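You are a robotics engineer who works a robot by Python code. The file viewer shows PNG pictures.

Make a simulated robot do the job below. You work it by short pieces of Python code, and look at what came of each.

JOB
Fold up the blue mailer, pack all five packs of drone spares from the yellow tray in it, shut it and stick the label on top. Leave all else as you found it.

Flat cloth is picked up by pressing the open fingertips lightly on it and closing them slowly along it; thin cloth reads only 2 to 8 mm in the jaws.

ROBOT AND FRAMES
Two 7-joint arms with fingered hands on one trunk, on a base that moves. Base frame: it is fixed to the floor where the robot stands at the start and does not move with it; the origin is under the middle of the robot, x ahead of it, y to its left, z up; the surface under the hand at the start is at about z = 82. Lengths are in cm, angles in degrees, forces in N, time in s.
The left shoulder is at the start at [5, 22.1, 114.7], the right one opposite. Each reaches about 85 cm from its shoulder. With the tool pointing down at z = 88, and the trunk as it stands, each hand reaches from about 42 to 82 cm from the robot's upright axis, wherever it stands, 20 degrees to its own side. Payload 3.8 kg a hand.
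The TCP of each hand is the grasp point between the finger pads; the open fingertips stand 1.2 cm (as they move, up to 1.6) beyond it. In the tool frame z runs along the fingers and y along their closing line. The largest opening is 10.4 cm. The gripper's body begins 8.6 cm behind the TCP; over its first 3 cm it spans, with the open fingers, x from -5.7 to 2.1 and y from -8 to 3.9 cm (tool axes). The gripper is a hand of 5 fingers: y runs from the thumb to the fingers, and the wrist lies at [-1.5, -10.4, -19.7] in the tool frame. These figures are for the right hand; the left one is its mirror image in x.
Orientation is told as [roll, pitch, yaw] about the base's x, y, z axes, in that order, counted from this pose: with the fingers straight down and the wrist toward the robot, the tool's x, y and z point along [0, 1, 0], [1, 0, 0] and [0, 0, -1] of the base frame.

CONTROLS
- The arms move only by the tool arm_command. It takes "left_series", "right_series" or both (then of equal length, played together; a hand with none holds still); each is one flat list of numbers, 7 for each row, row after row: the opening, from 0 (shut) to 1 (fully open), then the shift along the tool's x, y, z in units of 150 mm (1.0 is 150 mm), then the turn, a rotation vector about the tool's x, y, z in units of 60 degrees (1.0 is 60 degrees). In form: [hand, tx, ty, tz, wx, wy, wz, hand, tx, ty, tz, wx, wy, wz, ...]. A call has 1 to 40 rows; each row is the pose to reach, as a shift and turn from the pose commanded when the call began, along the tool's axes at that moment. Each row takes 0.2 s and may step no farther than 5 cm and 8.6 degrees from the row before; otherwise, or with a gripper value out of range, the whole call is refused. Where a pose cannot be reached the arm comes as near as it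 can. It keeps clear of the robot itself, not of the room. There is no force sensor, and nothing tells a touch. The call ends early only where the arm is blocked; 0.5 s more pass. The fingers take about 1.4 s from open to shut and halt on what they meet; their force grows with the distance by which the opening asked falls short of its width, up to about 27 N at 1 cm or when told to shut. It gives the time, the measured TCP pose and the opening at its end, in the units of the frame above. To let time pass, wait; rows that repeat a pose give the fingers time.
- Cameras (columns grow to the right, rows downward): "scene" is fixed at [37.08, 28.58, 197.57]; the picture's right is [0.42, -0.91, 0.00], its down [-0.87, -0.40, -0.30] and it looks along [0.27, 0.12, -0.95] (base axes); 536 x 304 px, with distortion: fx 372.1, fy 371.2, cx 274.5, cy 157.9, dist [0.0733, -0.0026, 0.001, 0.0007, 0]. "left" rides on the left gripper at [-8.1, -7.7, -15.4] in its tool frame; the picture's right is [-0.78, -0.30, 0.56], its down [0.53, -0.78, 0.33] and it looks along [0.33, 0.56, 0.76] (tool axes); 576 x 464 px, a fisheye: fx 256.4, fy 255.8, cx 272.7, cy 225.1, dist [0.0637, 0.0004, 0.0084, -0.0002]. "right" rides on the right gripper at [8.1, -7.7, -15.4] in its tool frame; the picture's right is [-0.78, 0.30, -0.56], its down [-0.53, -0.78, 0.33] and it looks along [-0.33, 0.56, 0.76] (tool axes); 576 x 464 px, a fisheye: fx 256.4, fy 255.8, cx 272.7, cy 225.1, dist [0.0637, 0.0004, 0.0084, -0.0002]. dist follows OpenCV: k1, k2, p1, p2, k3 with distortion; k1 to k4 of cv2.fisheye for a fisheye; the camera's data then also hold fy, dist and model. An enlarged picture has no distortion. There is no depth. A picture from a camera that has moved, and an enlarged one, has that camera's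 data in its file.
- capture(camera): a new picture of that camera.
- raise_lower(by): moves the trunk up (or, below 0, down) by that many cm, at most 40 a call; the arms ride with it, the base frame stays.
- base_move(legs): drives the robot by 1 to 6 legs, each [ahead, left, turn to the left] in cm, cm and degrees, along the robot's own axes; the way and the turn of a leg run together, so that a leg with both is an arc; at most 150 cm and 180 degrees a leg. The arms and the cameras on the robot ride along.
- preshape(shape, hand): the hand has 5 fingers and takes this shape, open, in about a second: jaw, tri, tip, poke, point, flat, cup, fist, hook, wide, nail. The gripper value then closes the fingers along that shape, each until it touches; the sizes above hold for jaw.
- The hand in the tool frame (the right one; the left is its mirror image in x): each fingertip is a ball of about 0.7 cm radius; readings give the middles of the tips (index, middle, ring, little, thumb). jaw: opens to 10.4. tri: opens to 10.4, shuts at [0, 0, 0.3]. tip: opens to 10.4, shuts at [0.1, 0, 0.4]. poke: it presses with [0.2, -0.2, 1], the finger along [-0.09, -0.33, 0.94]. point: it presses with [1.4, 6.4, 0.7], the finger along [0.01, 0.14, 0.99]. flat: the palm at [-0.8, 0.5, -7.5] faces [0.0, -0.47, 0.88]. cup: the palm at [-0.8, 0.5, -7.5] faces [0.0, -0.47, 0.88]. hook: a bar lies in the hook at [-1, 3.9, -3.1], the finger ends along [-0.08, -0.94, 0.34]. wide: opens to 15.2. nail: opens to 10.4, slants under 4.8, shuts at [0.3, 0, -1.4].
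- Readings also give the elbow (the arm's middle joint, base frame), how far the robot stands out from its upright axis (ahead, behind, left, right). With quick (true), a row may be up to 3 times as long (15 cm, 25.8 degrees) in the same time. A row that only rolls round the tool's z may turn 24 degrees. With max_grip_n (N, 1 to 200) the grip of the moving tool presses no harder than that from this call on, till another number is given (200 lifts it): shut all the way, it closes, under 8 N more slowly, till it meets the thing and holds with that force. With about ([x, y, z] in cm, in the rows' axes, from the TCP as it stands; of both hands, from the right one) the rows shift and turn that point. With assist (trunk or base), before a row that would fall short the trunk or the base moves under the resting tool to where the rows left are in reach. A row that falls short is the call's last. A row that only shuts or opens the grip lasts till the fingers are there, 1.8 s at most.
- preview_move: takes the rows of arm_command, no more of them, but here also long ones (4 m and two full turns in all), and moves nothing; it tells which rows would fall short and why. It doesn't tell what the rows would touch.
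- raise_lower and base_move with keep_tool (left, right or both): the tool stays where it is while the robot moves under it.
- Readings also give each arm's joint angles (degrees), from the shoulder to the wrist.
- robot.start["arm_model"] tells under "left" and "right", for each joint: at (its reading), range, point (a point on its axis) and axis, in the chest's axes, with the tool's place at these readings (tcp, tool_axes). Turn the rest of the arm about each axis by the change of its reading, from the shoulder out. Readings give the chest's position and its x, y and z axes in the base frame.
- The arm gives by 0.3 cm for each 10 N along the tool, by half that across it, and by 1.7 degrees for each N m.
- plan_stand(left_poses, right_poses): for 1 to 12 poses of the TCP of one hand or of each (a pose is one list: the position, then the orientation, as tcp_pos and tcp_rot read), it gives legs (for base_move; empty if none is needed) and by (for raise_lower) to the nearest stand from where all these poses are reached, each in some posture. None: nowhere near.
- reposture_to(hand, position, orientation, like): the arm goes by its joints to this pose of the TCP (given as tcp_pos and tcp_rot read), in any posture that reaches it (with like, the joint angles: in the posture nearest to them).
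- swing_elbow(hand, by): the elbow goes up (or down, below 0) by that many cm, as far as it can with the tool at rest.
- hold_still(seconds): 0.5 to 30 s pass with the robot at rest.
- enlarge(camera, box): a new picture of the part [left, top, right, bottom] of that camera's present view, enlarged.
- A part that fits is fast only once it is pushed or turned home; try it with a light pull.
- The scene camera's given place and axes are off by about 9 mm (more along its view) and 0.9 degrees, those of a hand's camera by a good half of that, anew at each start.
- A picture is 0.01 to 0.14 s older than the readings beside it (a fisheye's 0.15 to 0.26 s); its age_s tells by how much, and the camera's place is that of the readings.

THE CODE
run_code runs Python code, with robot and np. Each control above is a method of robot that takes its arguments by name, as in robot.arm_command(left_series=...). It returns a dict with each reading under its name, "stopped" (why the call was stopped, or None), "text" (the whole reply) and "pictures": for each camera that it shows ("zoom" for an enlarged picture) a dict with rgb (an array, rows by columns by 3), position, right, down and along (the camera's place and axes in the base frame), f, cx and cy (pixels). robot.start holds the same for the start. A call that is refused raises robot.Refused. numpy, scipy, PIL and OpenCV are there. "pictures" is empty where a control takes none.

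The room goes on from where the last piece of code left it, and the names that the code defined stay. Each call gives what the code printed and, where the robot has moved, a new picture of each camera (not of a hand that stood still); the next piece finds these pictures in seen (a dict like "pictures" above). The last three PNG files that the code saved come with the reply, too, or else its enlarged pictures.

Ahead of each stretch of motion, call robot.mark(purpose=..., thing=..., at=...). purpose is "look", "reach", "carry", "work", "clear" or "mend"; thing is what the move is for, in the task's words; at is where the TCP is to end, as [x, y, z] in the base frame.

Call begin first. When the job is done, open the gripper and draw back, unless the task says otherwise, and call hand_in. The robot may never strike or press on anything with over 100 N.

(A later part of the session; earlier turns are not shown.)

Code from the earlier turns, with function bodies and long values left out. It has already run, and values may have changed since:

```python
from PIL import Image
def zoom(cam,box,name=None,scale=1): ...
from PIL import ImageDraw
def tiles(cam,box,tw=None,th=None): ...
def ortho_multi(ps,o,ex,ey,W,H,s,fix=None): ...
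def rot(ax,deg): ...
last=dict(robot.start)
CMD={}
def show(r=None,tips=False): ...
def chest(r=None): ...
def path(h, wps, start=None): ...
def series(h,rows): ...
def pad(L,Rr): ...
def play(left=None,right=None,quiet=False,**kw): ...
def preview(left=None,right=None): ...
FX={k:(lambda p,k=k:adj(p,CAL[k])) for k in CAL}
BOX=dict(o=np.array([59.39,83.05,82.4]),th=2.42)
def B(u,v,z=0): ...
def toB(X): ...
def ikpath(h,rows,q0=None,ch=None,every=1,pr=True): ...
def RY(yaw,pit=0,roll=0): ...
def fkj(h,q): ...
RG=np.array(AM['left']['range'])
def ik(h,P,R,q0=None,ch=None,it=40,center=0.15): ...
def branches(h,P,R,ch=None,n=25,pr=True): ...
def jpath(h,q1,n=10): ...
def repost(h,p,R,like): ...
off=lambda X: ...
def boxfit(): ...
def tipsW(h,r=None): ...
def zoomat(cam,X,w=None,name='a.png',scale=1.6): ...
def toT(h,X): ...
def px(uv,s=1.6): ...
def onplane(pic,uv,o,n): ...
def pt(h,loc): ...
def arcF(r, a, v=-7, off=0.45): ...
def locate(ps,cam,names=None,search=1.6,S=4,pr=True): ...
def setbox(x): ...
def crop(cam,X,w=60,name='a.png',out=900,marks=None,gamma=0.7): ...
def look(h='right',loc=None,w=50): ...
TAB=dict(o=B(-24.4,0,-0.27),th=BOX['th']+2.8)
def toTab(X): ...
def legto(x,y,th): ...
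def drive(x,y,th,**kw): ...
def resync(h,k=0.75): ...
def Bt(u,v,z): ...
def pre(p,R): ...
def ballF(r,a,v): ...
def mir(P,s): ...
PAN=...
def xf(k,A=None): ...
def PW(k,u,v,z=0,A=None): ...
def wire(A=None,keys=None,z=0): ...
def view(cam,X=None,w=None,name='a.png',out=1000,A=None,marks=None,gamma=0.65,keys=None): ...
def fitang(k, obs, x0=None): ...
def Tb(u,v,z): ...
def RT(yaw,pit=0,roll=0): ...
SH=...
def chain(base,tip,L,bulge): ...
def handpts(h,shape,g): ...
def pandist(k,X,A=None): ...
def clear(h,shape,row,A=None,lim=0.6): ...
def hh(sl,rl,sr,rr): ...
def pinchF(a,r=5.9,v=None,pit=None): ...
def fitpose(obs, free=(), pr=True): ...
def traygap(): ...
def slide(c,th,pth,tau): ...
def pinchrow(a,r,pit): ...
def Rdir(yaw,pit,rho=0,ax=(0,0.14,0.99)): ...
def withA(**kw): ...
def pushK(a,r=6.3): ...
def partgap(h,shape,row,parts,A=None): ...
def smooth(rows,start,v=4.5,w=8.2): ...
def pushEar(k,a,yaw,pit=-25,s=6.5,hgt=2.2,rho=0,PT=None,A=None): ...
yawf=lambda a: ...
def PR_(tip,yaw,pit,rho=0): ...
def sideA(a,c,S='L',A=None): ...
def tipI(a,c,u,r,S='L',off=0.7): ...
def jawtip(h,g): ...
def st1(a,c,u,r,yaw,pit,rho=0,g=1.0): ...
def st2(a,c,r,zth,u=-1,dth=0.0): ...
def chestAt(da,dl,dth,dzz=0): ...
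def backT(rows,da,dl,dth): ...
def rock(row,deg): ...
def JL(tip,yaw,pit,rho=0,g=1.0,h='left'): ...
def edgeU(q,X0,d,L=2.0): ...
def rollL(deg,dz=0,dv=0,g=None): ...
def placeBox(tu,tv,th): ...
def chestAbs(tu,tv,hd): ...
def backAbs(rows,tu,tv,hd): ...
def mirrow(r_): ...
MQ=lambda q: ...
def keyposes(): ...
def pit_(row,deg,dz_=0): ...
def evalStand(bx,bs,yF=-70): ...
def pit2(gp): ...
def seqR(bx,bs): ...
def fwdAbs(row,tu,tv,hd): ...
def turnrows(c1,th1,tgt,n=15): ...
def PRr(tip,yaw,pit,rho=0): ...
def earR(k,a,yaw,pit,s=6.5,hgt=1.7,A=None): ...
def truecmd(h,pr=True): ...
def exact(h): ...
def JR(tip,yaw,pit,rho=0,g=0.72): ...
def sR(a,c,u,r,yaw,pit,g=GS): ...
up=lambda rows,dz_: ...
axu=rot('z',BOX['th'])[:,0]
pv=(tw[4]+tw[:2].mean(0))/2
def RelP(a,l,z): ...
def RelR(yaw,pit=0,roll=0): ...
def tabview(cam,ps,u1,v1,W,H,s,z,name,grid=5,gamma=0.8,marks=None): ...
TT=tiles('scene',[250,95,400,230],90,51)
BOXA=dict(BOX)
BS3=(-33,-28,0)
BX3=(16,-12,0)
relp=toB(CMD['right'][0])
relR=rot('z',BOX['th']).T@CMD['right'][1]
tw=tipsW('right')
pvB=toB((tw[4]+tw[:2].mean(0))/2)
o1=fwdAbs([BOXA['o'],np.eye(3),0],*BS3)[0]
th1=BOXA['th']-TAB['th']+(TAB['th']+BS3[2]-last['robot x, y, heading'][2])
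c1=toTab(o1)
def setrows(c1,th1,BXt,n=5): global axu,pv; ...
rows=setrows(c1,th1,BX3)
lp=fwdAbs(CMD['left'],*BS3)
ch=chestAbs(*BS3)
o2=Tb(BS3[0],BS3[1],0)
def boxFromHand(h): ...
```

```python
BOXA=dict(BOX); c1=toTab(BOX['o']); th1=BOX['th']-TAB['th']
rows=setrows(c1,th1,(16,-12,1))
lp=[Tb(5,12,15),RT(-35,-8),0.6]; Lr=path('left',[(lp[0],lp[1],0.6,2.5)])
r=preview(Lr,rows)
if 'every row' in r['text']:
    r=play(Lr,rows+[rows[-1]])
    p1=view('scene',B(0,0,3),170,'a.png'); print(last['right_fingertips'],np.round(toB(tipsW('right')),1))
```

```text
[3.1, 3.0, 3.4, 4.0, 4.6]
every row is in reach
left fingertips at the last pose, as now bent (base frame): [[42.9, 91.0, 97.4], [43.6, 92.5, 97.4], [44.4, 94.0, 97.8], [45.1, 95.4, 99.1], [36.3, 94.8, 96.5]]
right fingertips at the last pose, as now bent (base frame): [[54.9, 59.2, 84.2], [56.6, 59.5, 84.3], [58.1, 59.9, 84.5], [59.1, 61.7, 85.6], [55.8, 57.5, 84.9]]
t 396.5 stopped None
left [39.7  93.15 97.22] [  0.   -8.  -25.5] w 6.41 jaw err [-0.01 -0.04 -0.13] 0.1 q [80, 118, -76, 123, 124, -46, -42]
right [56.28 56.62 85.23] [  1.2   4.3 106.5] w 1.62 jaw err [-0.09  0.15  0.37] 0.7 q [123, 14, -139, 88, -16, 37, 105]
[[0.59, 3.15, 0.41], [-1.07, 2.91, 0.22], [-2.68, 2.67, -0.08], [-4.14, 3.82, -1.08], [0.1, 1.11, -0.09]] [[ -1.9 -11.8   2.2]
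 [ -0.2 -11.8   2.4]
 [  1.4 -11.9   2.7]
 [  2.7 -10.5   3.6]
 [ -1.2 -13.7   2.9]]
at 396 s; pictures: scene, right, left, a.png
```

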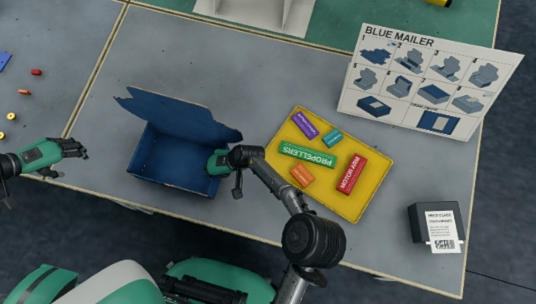

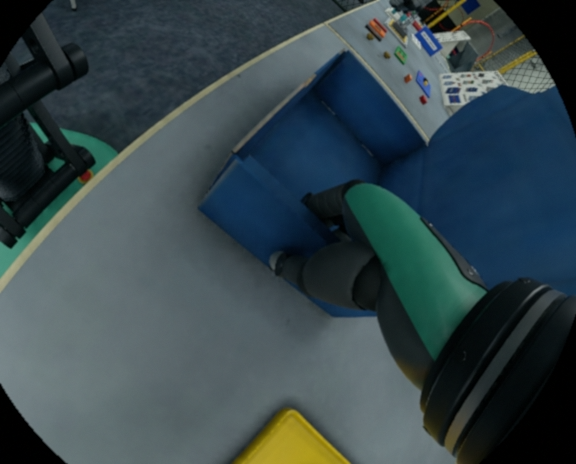

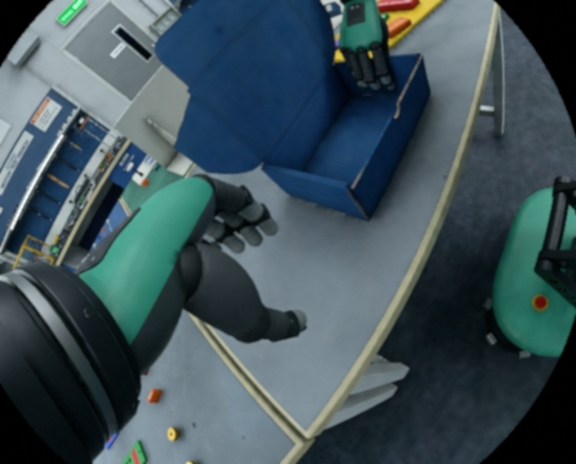

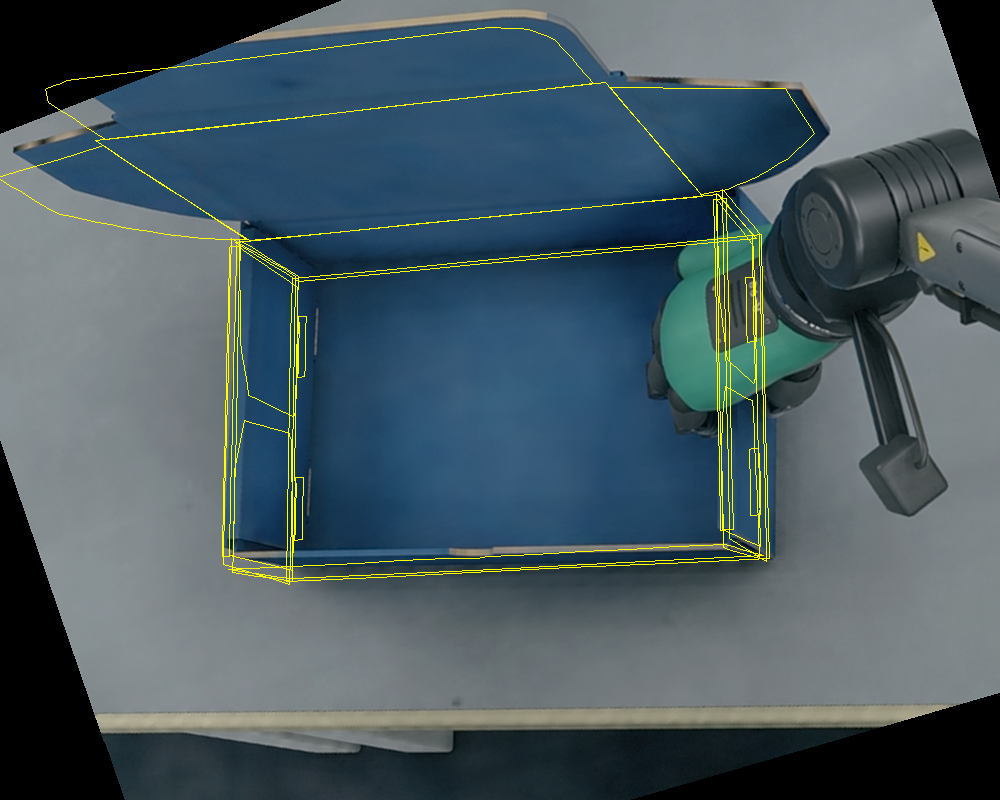

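```python
obs=[(p1,(317,309),'base',(6,12.05,0)),(p1,(315,355),'base',(2.9,12.05,0)),(p1,(310,468),'base',(-2.9,12.05,0)),(p1,(308,515),'base',(-5.8,12.05,0)),(p1,(233,554),'F',(-15.9,12.5,-.14)),(p1,(735,547),'F',(-15.9,-12.5,-.14)),(p1,(622,72),'lid',(31.95,-11.75,-.14)),(p1,(829,131),'DR',(23,-18.6,0)),(p1,(14,150),'DL',(28.85,18.6,0))]
fitpose(obs,free=('F','K'))
c=CMD['right']; cb=toB(c[0]); print(np.round(cb,1))
PK=dict(orange=dict(c=(22.35,-49.7),L=6.8,W=4.5,yaw=-33,h=1.9),red=dict(c=(26.9,-64.25),L=12.8,W=4.3,yaw=75,h=2.1),purple=dict(c=(38.7,-46.5),L=9.8,W=3.8,yaw=-37,h=1.2),teal=dict(c=(36.85,-56),L=5.9,W=3.8,yaw=52,h=1.6),green=dict(c=(29.4,-49.7),L=18.2,W=3.9,yaw=-2,h=1.3))
op=[c[0],c[1],0.6]
wp=[(B(cb[0],cb[1]+0.5,7),RY(94,2),0.6),(B(-2,-16,11),RY(84,0),0.6),(Tb(15,-41,12),RT(25),0.65,4.5),(Tb(21.5,-49.2,9.5),RT(-33),0.7,4.5)]
rows=[op]+path('right',wp,start=op); print(len(rows),[clear('right','jaw',r_,None,0.6) for r_ in rows[2:]])
q=None
for r_ in rows: q,e=ik('right',r_[0],r_[1],q,it=20); print(np.round(q).astype(int).tolist(),round(e,1),end=';')
print(); r=preview(None,rows)
```

```text
fit [ 0.41 -0.53 -1.73 86.19 88.94] res [ 0. -8. -1.  3. -0. -2. -1.  6.  1.  1. -4. -1.  2. -2.  4.  1. -1.  2.] tab [ 16.42 -12.53   0.27] -0.7343575757283158
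[ -0.9 -14.5   2.5]
21 ['', 'PR:idxT 0.5 PR:midT 0.5 IR:idxT 0.5 IR:midT 0.5', '', '', '', '', '', '', '', '', '', '', '', '', '', '', '', '', '']
[116, 19, -129, 87, -34, 40, 116] 0.0;[113, 24, -121, 90, -45, 43, 125] 0.0;[112, 28, -115, 92, -51, 45, 131] 0.0;[113, 33, -113, 97, -56, 44, 140] 0.0;[115, 37, -112, 102, -60, 43, 147] 0.0;[117, 40, -114, 106, -65, 40, 158] 0.0;[119, 44, -116, 110, -72, 39, 168] 0.0;[140, 35, -139, 113, -56, 23, 168] 0.0;[144, 34, -145, 114, -52, 20, 170] 0.8;[144, 38, -145, 113, -51, 23, 170] 2.4;[143, 41, -145, 112, -50, 25, 170] 4.1;[142, 45, -145, 110, -49, 27, 170] 5.8;[142, 49, -145, 109, -49, 28, 170] 7.5;[140, 50, -145, 106, -47, 28, 170] 9.0;[138, 51, -145, 104, -45, 27, 170] 10.4;[136, 52, -145, 101, -43, 26, 170] 11.9;[134, 54, -145, 99, -40, 24, 170] 13.3;[131, 55, -145, 98, -37, 21, 170] 14.6;[129, 57, -145, 97, -34, 16, 170] 15.9;[125, 60, -145, 99, -29, 6, 170] 17.1;[128, 44, -129, 111, 65, -71, 105] 0.0;
right hand would fall short: row 10, 11, 12, 13, 14, 15, 16, 17, 18, 19, 20, 21 (row 10: joint 3, 7 at its end (1 is at the shoulder); short by 1.5 cm and 8.0 degrees; another posture of the arm reaches the last pose; with assist the robot looks for a place from which the rows are in reach)
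right fingertips at the last pose, as now bent (base frame): [[69.2, 34.9, 91.4], [68.4, 33.4, 91.6], [67.5, 32.0, 91.9], [68.0, 30.2, 92.9], [67.2, 35.2, 91.9]]
at 396 s; pictures: scene
```

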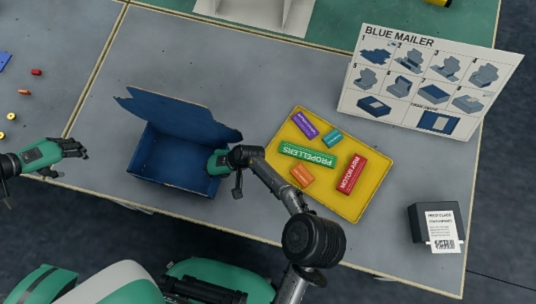

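```python
wp=[(B(cb[0],cb[1]+0.2,7),RY(94,2),0.6),(B(-1.5,-15,11),RY(92,0),0.6),(B(-4,-22,14),RY(86,0),0.6,4)]
rows=[op]+path('right',wp,start=op)
robot.mark(purpose='clear',thing='blue mailer',at=[float(x) for x in rows[-1][0]])
r=play(None,rows)
p1=view('scene',B(0,0,3),170,'a.png')
p2=view('right',B(0,-12,2),170,'b.png',keys=[],gamma=0.5)
p3=view('left',B(0,-12,2),96,'c.png',keys=[],gamma=0.5)
```

```text
t 400.9 stopped None
left [39.74 93.21 97.18] [ -0.1  -8.  -25.5] w 6.41 jaw err [ 0.03  0.02 -0.17] 0.1 q [81, 118, -76, 123, 124, -46, -42]
right [54.46 48.79 96.45] [ 0.1 -0.2 95.1] w 6.4 jaw err [-0.02  0.25  0.1 ] 0.4 q [135, 42, -130, 109, -39, 41, 130]
at 401 s; pictures: scene, right, a.png, b.png, c.png
```

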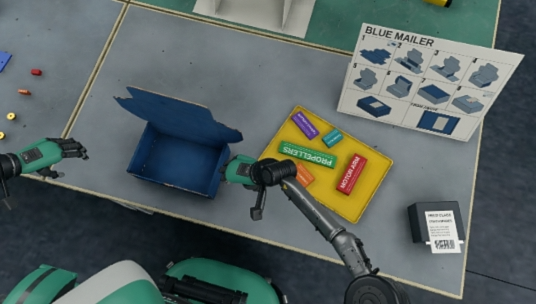

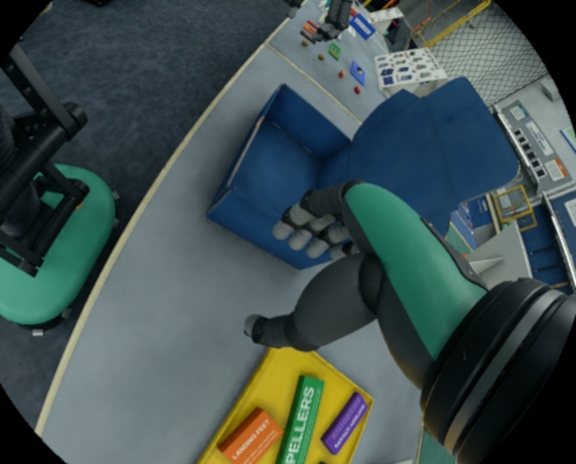

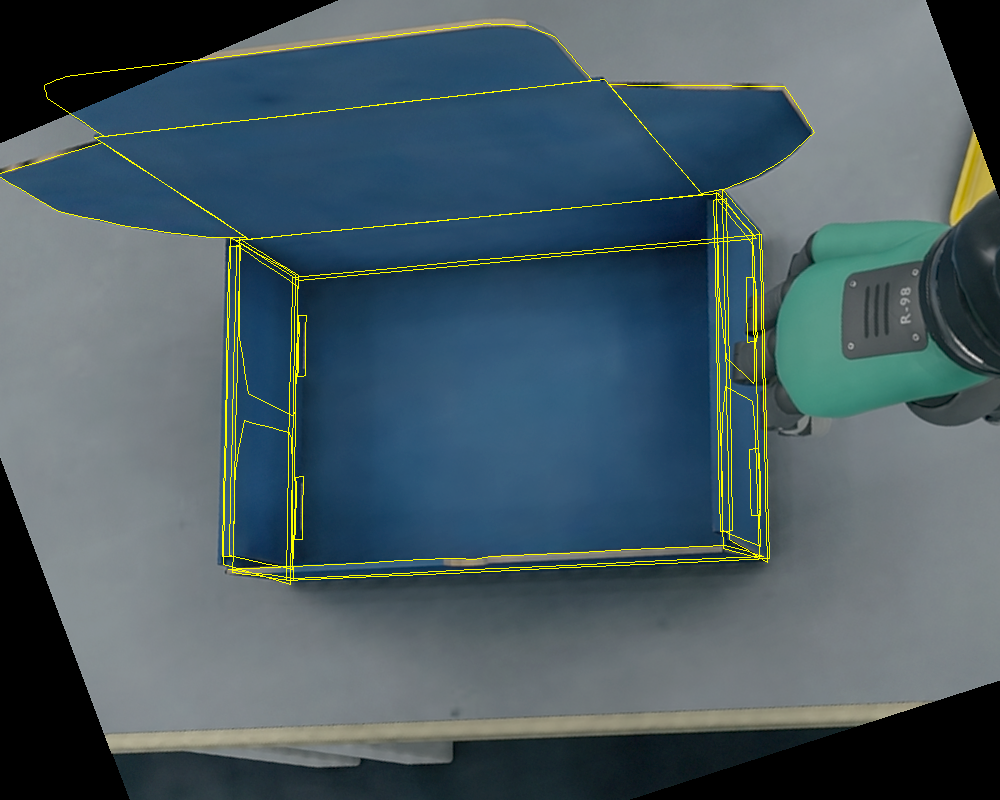

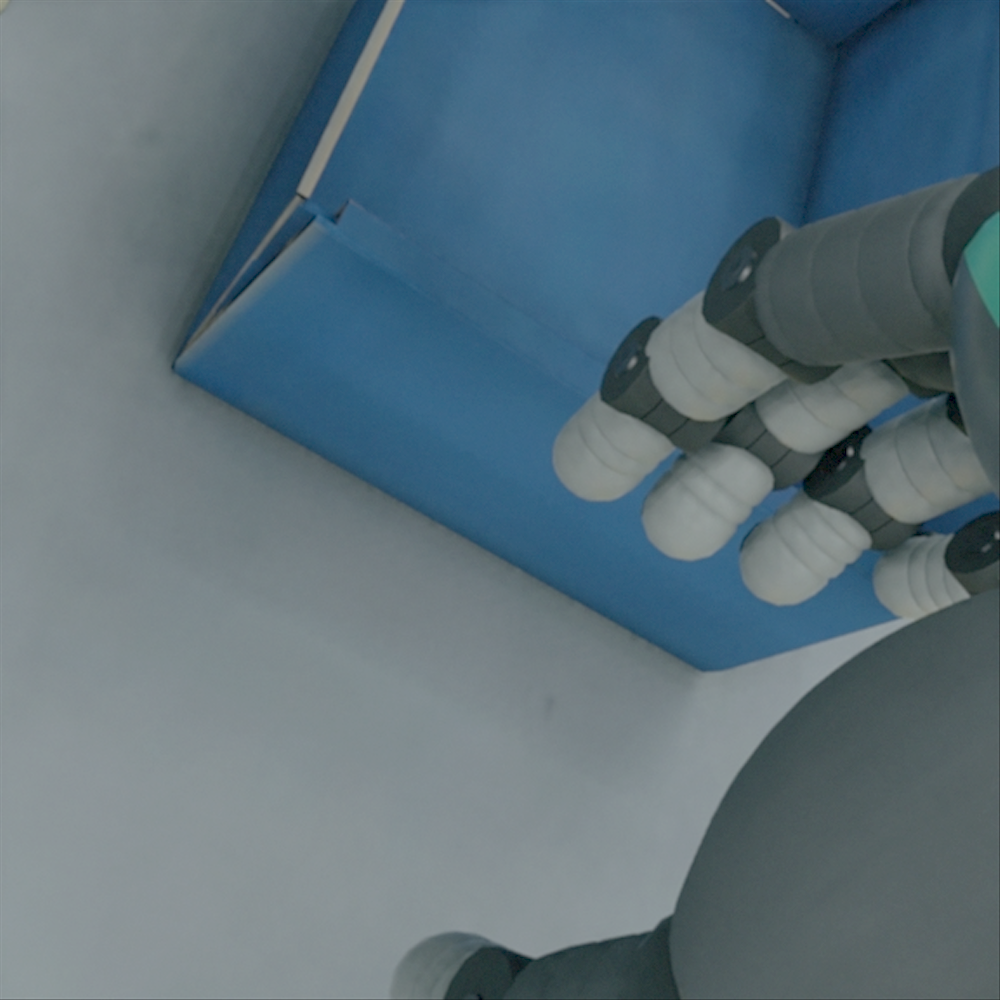

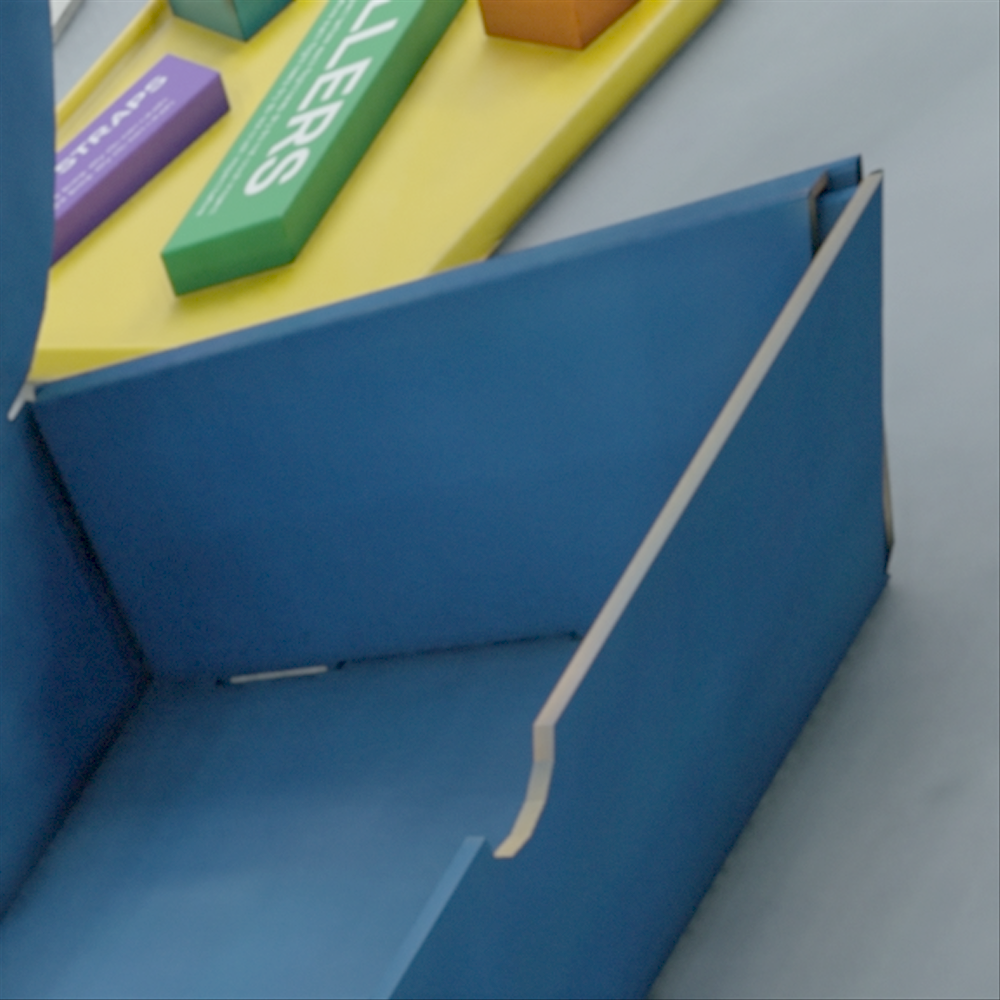

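```python
import inspect
print(PAN)
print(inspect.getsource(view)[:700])
print(SH.keys())
for c in ['scene','left','right']:
    p=robot.capture(camera=c)['pictures'][c]
    Image.fromarray(p['rgb']).resize((p['rgb'].shape[1]*2,p['rgb'].shape[0]*2),Image.LANCZOS).save(c+'.png')
show()
```

```text
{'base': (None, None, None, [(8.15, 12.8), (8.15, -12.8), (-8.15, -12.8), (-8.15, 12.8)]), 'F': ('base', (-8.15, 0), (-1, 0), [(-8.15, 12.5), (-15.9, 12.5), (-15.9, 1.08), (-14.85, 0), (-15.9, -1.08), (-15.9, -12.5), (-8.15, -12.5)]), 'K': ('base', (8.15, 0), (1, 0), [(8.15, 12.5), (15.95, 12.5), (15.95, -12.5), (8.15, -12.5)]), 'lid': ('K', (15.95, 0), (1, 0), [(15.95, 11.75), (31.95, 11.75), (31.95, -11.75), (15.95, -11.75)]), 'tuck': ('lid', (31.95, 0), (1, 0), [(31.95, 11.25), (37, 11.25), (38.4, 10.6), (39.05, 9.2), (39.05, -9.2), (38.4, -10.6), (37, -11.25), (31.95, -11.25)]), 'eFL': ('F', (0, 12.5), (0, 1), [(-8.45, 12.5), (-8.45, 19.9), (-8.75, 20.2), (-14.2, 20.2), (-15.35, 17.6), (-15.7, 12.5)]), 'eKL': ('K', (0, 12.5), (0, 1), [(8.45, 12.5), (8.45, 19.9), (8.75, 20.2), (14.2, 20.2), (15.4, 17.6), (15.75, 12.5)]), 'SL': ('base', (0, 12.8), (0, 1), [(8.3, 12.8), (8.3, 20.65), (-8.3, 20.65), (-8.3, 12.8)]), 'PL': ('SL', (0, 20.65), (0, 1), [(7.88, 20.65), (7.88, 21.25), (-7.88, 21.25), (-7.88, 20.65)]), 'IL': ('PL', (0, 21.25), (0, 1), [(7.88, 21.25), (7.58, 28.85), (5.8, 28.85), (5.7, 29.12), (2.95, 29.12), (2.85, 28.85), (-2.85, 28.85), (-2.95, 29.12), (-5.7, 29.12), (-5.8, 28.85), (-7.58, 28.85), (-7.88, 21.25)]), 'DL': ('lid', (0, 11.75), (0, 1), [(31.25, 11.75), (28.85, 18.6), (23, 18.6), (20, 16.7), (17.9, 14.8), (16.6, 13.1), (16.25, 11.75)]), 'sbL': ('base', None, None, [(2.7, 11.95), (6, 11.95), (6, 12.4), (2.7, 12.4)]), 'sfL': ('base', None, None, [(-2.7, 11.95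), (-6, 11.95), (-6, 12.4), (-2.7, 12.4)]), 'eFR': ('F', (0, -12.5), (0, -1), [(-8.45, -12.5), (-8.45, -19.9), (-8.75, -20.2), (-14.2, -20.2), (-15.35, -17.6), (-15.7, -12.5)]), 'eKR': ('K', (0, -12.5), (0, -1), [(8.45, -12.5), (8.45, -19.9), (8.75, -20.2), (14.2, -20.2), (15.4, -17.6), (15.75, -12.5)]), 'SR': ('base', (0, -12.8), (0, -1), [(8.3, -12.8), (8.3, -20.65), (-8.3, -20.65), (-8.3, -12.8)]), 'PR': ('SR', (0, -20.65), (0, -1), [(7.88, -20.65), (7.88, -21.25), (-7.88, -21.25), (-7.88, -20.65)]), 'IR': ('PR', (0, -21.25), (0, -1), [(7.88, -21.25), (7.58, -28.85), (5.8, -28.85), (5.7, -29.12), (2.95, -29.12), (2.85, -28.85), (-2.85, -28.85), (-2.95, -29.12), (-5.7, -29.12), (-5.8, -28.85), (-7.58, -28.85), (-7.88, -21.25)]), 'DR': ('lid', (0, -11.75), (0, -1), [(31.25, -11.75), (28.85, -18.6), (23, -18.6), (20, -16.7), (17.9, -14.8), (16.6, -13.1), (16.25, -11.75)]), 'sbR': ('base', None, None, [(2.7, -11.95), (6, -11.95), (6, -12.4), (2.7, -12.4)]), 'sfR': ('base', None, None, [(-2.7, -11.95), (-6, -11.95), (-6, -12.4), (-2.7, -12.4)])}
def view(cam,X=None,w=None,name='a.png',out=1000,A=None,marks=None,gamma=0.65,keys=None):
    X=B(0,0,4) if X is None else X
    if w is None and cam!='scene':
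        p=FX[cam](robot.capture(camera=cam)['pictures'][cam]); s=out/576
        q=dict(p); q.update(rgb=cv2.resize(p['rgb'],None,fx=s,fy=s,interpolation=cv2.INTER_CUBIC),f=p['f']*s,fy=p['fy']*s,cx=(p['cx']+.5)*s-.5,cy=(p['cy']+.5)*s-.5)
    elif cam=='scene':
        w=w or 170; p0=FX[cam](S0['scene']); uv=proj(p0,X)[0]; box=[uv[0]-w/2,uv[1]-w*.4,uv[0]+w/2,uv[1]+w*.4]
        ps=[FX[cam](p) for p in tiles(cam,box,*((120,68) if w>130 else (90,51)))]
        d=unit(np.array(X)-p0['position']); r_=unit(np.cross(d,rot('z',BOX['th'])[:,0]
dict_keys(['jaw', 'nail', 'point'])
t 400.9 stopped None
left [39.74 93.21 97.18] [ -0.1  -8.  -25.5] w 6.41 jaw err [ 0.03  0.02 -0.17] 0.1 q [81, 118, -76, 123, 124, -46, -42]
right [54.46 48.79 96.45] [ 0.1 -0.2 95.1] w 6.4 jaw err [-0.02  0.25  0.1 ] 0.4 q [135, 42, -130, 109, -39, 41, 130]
at 401 s; pictures: scene.png, left.png, right.png
```

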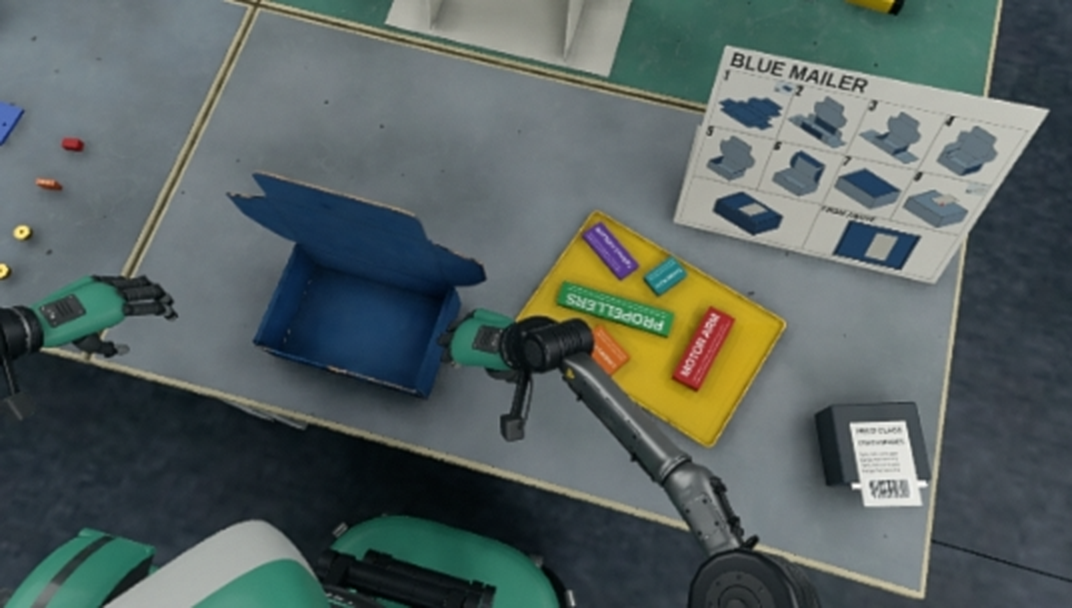

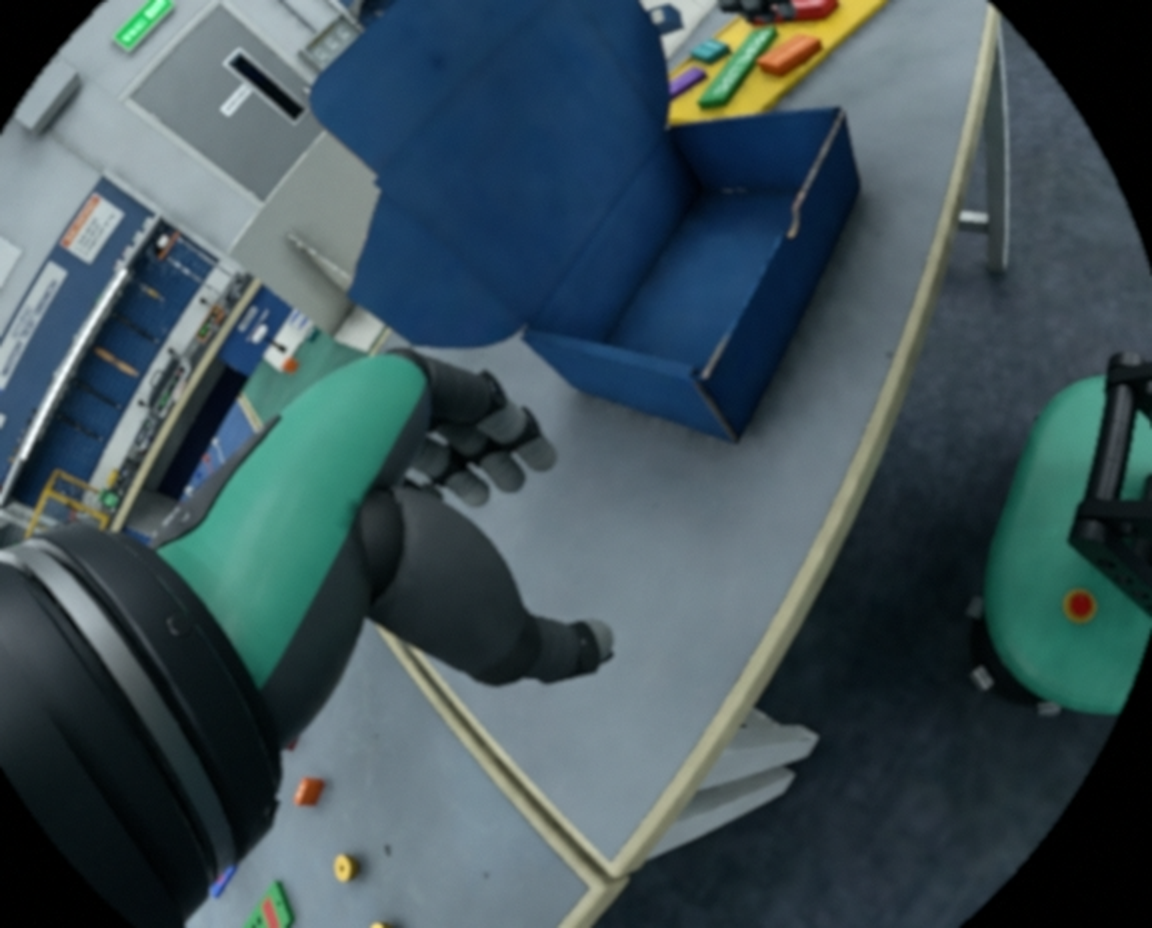

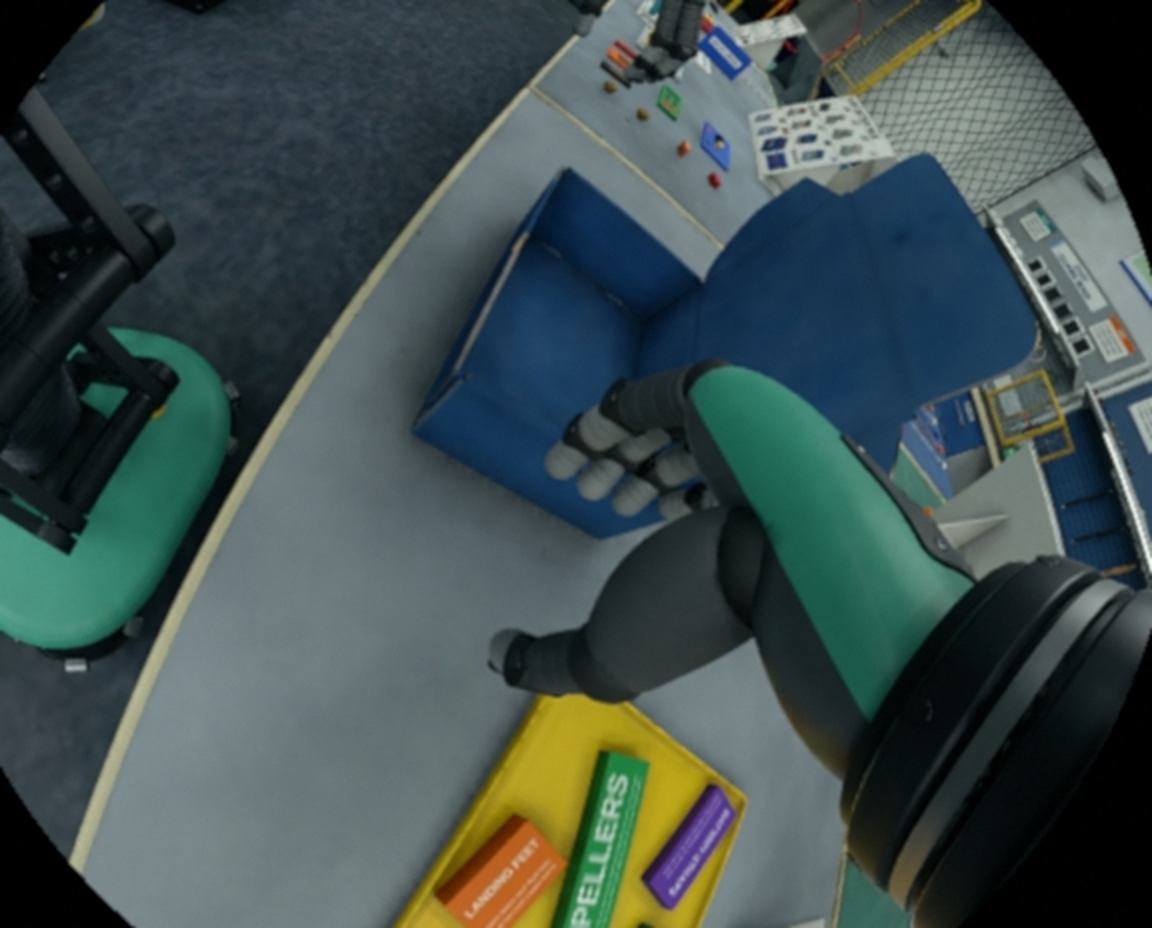

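```python
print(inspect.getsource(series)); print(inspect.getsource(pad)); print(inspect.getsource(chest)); print(RG)
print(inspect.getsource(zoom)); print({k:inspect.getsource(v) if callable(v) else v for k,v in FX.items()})
P=Tb(21.5,-49.2,12); R_=RT(-33)
sol=branches('right',P,R_)
def jp(h,q1,n=10):
    q0=np.array(last[h+'_joint angles']); cp,cR=chest()
    for s in np.linspace(0,1,n+1):
        p,r,pts,_=fkj(h,q0+(q1-q0)*s); row=[cp+cR@p,cR@r,0.6]
        print('  tcp',toTab(cp+cR@p).round(),'z',(rot('z',-TAB['th'])@cR@r[:,2]).round(1),'wrist',toTab(cp+cR@pts[5]).round(),'elbow',toTab(cp+cR@pts[3]).round(),clear(h,'jaw',row,lim=3))
for q in sol[:3]:
    print(q.round()); jp('right',q)
```

```text
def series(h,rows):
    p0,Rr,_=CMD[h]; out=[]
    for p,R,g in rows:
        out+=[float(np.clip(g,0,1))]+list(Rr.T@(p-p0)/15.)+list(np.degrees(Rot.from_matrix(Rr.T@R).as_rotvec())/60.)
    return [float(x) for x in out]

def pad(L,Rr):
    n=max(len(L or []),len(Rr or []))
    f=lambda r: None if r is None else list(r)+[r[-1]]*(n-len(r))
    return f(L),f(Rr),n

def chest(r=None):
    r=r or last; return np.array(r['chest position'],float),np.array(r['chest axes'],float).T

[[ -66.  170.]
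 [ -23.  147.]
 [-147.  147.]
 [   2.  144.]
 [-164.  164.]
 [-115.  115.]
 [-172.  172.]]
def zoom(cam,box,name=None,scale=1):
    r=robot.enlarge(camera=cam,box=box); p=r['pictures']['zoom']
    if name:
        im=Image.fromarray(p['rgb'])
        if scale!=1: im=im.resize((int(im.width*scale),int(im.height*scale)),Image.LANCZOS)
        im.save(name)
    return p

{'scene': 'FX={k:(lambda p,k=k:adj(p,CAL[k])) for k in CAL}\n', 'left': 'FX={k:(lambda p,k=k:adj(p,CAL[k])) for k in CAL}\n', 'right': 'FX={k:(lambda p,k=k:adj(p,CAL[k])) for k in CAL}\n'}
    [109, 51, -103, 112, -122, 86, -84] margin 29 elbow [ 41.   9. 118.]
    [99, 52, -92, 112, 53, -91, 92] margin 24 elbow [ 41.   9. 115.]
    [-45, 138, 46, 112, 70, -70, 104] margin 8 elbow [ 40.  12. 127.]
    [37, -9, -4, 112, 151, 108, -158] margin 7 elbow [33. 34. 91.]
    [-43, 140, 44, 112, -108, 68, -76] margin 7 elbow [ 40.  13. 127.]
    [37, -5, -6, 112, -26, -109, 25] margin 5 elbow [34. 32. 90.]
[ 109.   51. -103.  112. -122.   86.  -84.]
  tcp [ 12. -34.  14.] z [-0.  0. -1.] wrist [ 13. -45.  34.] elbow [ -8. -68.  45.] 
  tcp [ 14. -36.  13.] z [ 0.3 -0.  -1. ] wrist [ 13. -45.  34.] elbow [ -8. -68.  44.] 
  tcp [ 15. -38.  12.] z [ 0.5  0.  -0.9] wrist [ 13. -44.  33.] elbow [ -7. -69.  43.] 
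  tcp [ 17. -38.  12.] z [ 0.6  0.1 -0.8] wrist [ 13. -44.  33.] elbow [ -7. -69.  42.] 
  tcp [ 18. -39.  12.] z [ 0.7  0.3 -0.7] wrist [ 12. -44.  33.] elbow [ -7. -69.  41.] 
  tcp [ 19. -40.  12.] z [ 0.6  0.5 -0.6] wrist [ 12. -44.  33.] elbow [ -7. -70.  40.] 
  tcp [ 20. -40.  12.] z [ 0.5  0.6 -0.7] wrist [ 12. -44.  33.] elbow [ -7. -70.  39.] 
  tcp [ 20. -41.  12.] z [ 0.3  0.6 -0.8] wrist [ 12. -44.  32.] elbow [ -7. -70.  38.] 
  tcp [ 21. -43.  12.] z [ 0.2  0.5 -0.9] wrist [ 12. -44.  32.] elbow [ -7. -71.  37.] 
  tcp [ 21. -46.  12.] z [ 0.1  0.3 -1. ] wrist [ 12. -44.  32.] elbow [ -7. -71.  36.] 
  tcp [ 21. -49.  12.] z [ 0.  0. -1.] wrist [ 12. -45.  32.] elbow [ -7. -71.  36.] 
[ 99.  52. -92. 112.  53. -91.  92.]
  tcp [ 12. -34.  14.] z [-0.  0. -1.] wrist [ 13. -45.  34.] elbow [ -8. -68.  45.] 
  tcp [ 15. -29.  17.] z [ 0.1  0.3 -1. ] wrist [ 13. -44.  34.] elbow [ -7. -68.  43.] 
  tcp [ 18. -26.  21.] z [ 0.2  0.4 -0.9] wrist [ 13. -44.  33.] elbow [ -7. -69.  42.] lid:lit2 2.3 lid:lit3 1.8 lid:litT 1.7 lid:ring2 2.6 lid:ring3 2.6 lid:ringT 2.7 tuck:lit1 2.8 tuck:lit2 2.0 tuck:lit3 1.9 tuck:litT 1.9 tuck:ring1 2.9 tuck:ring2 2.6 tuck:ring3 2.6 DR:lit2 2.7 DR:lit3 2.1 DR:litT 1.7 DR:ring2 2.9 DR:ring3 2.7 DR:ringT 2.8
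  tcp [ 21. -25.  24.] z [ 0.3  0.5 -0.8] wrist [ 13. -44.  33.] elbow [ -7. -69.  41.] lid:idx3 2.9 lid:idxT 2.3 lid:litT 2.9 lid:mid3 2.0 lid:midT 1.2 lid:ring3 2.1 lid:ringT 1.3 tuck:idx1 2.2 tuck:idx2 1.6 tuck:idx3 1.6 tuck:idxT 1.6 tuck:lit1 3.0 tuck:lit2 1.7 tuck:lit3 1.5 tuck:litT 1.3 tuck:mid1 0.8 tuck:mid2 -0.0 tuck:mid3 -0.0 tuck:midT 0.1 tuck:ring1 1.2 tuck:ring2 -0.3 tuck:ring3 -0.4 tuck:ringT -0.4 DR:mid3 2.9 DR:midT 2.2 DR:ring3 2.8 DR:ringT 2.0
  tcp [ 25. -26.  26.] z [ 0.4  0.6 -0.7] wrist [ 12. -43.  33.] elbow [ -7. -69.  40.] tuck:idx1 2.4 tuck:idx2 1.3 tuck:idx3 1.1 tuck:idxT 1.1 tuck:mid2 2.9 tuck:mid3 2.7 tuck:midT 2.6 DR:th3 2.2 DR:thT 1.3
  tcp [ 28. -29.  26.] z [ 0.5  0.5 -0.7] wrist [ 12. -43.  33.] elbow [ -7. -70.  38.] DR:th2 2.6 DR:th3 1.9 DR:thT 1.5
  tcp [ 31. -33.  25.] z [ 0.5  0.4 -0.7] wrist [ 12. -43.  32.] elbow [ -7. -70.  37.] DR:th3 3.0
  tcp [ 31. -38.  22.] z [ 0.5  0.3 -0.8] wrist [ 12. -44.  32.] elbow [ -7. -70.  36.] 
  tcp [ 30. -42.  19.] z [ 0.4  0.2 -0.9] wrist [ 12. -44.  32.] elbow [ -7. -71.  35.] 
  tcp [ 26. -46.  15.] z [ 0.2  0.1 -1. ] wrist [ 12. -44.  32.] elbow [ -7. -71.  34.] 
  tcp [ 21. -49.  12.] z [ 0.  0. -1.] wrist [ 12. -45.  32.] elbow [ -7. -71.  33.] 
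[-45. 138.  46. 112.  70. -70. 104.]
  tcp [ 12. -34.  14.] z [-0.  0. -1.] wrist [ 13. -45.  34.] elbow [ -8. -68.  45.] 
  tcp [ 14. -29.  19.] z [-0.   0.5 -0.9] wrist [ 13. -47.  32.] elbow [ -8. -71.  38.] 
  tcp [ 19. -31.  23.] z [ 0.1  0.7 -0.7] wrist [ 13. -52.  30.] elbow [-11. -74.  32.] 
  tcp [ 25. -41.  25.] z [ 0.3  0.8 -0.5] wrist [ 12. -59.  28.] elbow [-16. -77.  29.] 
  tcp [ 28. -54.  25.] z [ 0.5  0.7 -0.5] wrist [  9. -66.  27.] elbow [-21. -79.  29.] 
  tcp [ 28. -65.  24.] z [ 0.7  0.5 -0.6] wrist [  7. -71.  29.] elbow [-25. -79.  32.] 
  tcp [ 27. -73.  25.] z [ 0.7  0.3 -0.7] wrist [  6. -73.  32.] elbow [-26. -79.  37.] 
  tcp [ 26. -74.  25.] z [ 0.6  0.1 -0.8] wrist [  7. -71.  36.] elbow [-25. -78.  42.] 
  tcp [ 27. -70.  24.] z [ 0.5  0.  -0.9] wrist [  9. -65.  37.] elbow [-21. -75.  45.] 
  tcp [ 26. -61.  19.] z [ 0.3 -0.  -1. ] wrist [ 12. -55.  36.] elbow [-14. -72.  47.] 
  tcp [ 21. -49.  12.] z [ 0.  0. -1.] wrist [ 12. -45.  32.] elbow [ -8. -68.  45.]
at 401 s; pictures: none, as the robot has not moved
```

```python
q1=sol[0]
PL_={'orange':(-1.7,6.6,0),'red':(-1.7,-4.2,0),'purple':(4.6,4.5,-15),'teal':(4.6,-5.0,-15),'green':(-1.7,0,0)}
for qq in sol[:2]:
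    q=qq; cur=[P,R_,0.6]
    for k in ['orange','red','purple','teal','green']:
        d=PK[k]; u,v,pit=PL_[k]
        wps=[(Tb(*d['c'],12),RT(d['yaw'],pit)),(Tb(*d['c'],1),RT(d['yaw'],pit)),(Tb(*d['c'],12),RT(d['yaw'],pit))]
        rows=path('right',wps,cur); print(k,end=' pick '); q=ikpath('right',rows,q); cur=rows[-1]
        wps=[(Tb(13,-40,13),RT(0,pit)),(B(-2,v,13),RY(0,pit)),(B(u,v,1),RY(0,pit))]
        rows=path('right',wps,cur); print(k,end=' place '); q=ikpath('right',rows,q); cur=rows[-1]
        rows=path('right',[(B(-2,v,13),RY(0,0)),(Tb(13,-40,13),RT(0))],cur); q=ikpath('right',rows,q,pr=False); cur=rows[-1]
    print()
```

```text
orange pick right max err 0.00 end q [109, 51, -103, 110, -122, 85, -86] elbow [ 41.37   9.16 117.44]
orange place right max err 0.00 end q [95, -18, -107, 69, -125, 75, -82] elbow [ 42.52  42.4  112.04]
red pick right max err 16.08 end q [95, 30, -145, 4, -162, -99, -102] elbow [ 45.64  17.7  110.47]
red place right max err 27.26 end q [77, -16, -145, 4, -162, -50, -30] elbow [ 40.68  40.28 101.88]
purple pick right max err 26.21 end q [107, 22, -112, 69, -129, 74, -85] elbow [ 46.85  22.96 117.74]
purple place right max err 0.00 end q [96, -17, -114, 68, -139, 72, -75] elbow [ 42.94  41.73 112.01]
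teal pick right max err 10.43 end q [110, 32, -145, 38, -162, -57, -89] elbow [ 45.44  16.79 117.35]
teal place right max err 3.70 end q [103, 0, -119, 90, -141, 72, -67] elbow [ 46.33  33.85 115.27]
green pick right max err 0.00 end q [102, 51, -96, 95, -116, 62, -127] elbow [ 41.63   9.29 115.53]
green place right max err 0.00 end q [100, -5, -110, 86, -125, 74, -77] elbow [ 45.47  36.69 114.33]

orange pick right max err 0.00 end q [97, 52, -88, 110, 52, -91, 90] elbow [ 41.4    8.95 113.8 ]
orange place right max err 0.00 end q [80, -16, -92, 69, 36, -85, 88] elbow [ 41.84  41.27 105.8 ]
red pick right max err 0.00 end q [82, 48, -56, 50, 103, -90, -75] elbow [ 41.83  10.11 109.89]
red place right max err 0.00 end q [85, 6, -96, 95, 39, -85, 94] elbow [ 46.07  30.81 107.21]
purple pick right max err 0.00 end q [82, 22, -69, 69, 19, -86, 77] elbow [ 46.17  22.8  107.3 ]
purple place right max err 0.00 end q [72, -12, -87, 68, 11, -82, 85] elbow [ 41.14  39.53 101.92]
teal pick right max err 0.00 end q [72, 32, -29, 46, 84, -73, -58] elbow [ 44.    16.39 105.49]
teal place right max err 0.00 end q [73, 7, -88, 90, 13, -84, 87] elbow [ 44.18  30.02 101.68]
green pick right max err 0.00 end q [82, 49, -69, 95, 54, -72, 46] elbow [ 41.53   9.79 109.49]
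green place right max err 0.00 end q [84, -2, -95, 86, 39, -85, 93] elbow [ 45.03  34.89 106.79]
at 401 s; pictures: none, as the robot has not moved
```

```python
def jp(h,q1,n=10,q0=None,lim=4):
    q0=np.array(last[h+'_joint angles']) if q0 is None else np.array(q0); cp,cR=chest()
    for s in np.linspace(0,1,n+1):
        p,r,pts,_=fkj(h,q0+(q1-q0)*s); row=[cp+cR@p,cR@r,0.6]
        print('  tcp',toTab(cp+cR@p).round(),'z',(rot('z',-TAB['th'])@cR@r[:,2]).round(1),'wrist',toTab(cp+cR@pts[5]).round(),clear(h,'jaw',row,lim=lim)[:80])
for k in ['red','teal']:
    d=PK[k]; Pk=Tb(*d['c'],12); Rk=RT(d['yaw'])
    print(k); s_=branches('right',Pk,Rk)
    for q in s_:
        if q[5]<0 and q[4]>0 and q[0]>40: print(q.round()); jp('right',q)
# present branch
q=None;cur=CMD['right']
for k,(u,v) in [('red',(0.3,6)),('teal',(0,0))]:
    d=PK[k]
    rows=path('right',[(Tb(*d['c'],12),RT(d['yaw'])),(Tb(*d['c'],1),None),(Tb(*d['c'],12),None)],cur); print(k,end=' pick '); q=ikpath('right',rows,q); cur=rows[-1]
    rows=path('right',[(Tb(13,-40,13),RT(85)),(B(-2,v,13),RY(90)),(B(u,v,1),RY(90))],cur); print(k,end=' place '); q=ikpath('right',rows,q); cur=rows[-1]
    rows=path('right',[(B(-2,v,13),RY(90)),(Tb(13,-40,13),RT(85))],cur); q=ikpath('right',rows,q,pr=False); cur=rows[-1]
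```

```text
red
    [95, 51, -83, 50, -58, 83, 102] margin 32 elbow [ 42.   9. 113.]
    [82, 48, -57, 50, 104, -90, -75] margin 25 elbow [ 42.  10. 110.]
    [110, 1, 116, 50, 95, 98, 58] margin 16 elbow [ 47.  28. 119.]
    [107, -1, 109, 50, -77, -102, -121] margin 13 elbow [ 47.  29. 118.]
    [-57, 139, 31, 50, -9, 72, 86] margin 8 elbow [ 42.  12. 122.]
    [-64, 133, 51, 50, 154, -74, -88] margin 2 elbow [ 42.  10. 119.]
[ 82.  48. -57.  50. 104. -90. -75.]
  tcp [ 12. -34.  14.] z [-0.  0. -1.] wrist [ 13. -45.  34.] 
  tcp [ 19. -29.  20.] z [ 0.3  0.3 -0.9] wrist [ 15. -45.  36.] lid:lit2 2.7 lid:lit3 2.2 lid:litT 2.0 lid:mid2 3.9 lid:mid3 3.7 lid:midT 3.7 li
  tcp [ 27. -28.  27.] z [ 0.5  0.4 -0.7] wrist [ 18. -46.  37.] tuck:idx1 2.2 tuck:idx2 0.8 tuck:idx3 0.8 tuck:idxT 1.4 tuck:mid1 3.3 tuck:mid2 
  tcp [ 35. -32.  33.] z [ 0.8  0.3 -0.6] wrist [ 20. -48.  38.] 
  tcp [ 41. -40.  35.] z [ 0.9  0.1 -0.5] wrist [ 22. -50.  39.] 
  tcp [ 45. -49.  33.] z [ 0.8 -0.2 -0.6] wrist [ 23. -53.  39.] 
  tcp [ 44. -57.  28.] z [ 0.6 -0.4 -0.7] wrist [ 25. -56.  39.] 
  tcp [ 42. -62.  22.] z [ 0.4 -0.4 -0.8] wrist [ 26. -61.  38.] 
  tcp [ 37. -65.  17.] z [ 0.2 -0.4 -0.9] wrist [ 26. -65.  37.] 
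  tcp [ 32. -65.  14.] z [ 0.  -0.2 -1. ] wrist [ 26. -70.  35.] 
  tcp [ 27. -64.  12.] z [ 0.  0. -1.] wrist [ 26. -75.  32.] 
teal
    [86, 28, -48, 34, 83, -77, -54] margin 31 elbow [ 46.  19. 110.]
    [96, 32, -82, 34, -67, 69, 124] margin 31 elbow [ 46.  18. 113.]
    [103, -3, 107, 34, 110, 81, 94] margin 19 elbow [ 47.  30. 116.]
[ 86.  28. -48.  34.  83. -77. -54.]
  tcp [ 12. -34.  14.] z [-0.  0. -1.] wrist [ 13. -45.  34.] 
  tcp [ 20. -28.  21.] z [ 0.3  0.3 -0.9] wrist [ 16. -44.  37.] lid:lit2 2.5 lid:lit3 1.7 lid:litT 1.3 lid:mid2 3.6 lid:mid3 3.4 lid:midT 3.2 li
  tcp [ 27. -26.  29.] z [ 0.5  0.4 -0.7] wrist [ 18. -44.  39.] tuck:idx1 2.5 tuck:idx2 0.7 tuck:idx3 0.5 tuck:idxT 1.0 tuck:mid1 3.5 tuck:mid2 
  tcp [ 35. -28.  36.] z [ 0.8  0.4 -0.5] wrist [ 21. -44.  41.] 
  tcp [ 41. -33.  41.] z [ 0.9  0.2 -0.4] wrist [ 23. -46.  43.] 
  tcp [ 46. -41.  42.] z [ 0.9 -0.  -0.4] wrist [ 25. -48.  44.] 
  tcp [ 49. -49.  39.] z [ 0.8 -0.2 -0.6] wrist [ 27. -50.  44.] 
  tcp [ 48. -55.  32.] z [ 0.6 -0.3 -0.7] wrist [ 29. -54.  43.] 
  tcp [ 46. -58.  25.] z [ 0.4 -0.3 -0.9] wrist [ 30. -57.  41.] 
  tcp [ 42. -58.  18.] z [ 0.2 -0.2 -1. ] wrist [ 31. -61.  37.] 
  tcp [ 37. -56.  12.] z [ 0.  0. -1.] wrist [ 32. -65.  32.] 
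red pick right max err 0.00 end q [94, 51, -82, 50, -59, 83, 102] elbow [ 41.61   9.25 113.2 ]
red place right max err 0.00 end q [89, -6, -98, 56, -72, 47, 143] elbow [ 44.89  37.05 109.43]
teal pick right max err 0.00 end q [94, 32, -78, 34, -70, 70, 125] elbow [ 46.02  18.15 113.13]
teal place right max err 0.00 end q [96, 6, -106, 71, -65, 41, 143] elbow [ 46.81  31.26 112.14]
at 401 s; pictures: none, as the robot has not moved
```

```python
exact('right')
rows=path('right',[(Tb(11,-45,12),RT(72),0.6)])
qa=ikpath('right',rows); print(len(rows))
P=Tb(21.0,-48.8,9); R_=RT(-33)
qb,e=ik('right',P,R_,sol[1]); print(qb.round(),e)
jp('right',qb,q0=qa,lim=7)
```

```text
right cmd offset [-0.06  0.01 -0.06] 0.01 meas-cmd [0.04 0.24 0.16] len [1. 1.]
right max err 0.00 end q [95, 72, -87, 118, -73, 58, 149] elbow [ 34.07   2.04 113.8 ]
4
[ 95.  52. -92. 112.  49. -89.  95.] 3.774544998892263e-14
  tcp [ 11. -45.  12.] z [ 0.  0. -1.] wrist [  9. -55.  32.] 
  tcp [ 13. -39.  16.] z [ 0.1  0.3 -1. ] wrist [ 10. -54.  32.] 
  tcp [ 15. -34.  21.] z [ 0.1  0.5 -0.8] wrist [ 10. -53.  31.] DR:lit2 6.3 DR:lit3 5.6 DR:litT 5.2 DR:mid2 6.9 DR:mid3 6.6 DR:midT 6.5 DR:ring2
  tcp [ 19. -32.  25.] z [ 0.3  0.7 -0.7] wrist [ 10. -52.  31.] lid:midT 7.0 tuck:mid3 7.0 tuck:midT 6.9 DR:idxT 6.7 DR:litT 6.7 DR:mid3 6.5 DR:
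  tcp [ 23. -33.  28.] z [ 0.4  0.7 -0.6] wrist [ 11. -51.  31.] tuck:idx3 6.8 tuck:idxT 6.2 DR:th3 6.2 DR:thT 5.3
  tcp [ 27. -34.  28.] z [ 0.5  0.7 -0.5] wrist [ 11. -50.  30.] DR:th2 6.5 DR:th3 5.6 DR:thT 4.8
  tcp [ 30. -37.  27.] z [ 0.6  0.6 -0.6] wrist [ 11. -49.  30.] DR:th2 6.8 DR:th3 6.3 DR:thT 5.9
  tcp [ 31. -41.  23.] z [ 0.6  0.4 -0.7] wrist [ 11. -48.  30.] 
  tcp [ 30. -44.  18.] z [ 0.5  0.3 -0.8] wrist [ 11. -47.  30.] 
  tcp [ 27. -47.  13.] z [ 0.3  0.1 -0.9] wrist [ 11. -46.  29.] 
  tcp [ 21. -49.   9.] z [ 0.  0. -1.] wrist [ 11. -44.  29.] DR:cam 6.9
at 401 s; pictures: scene
```

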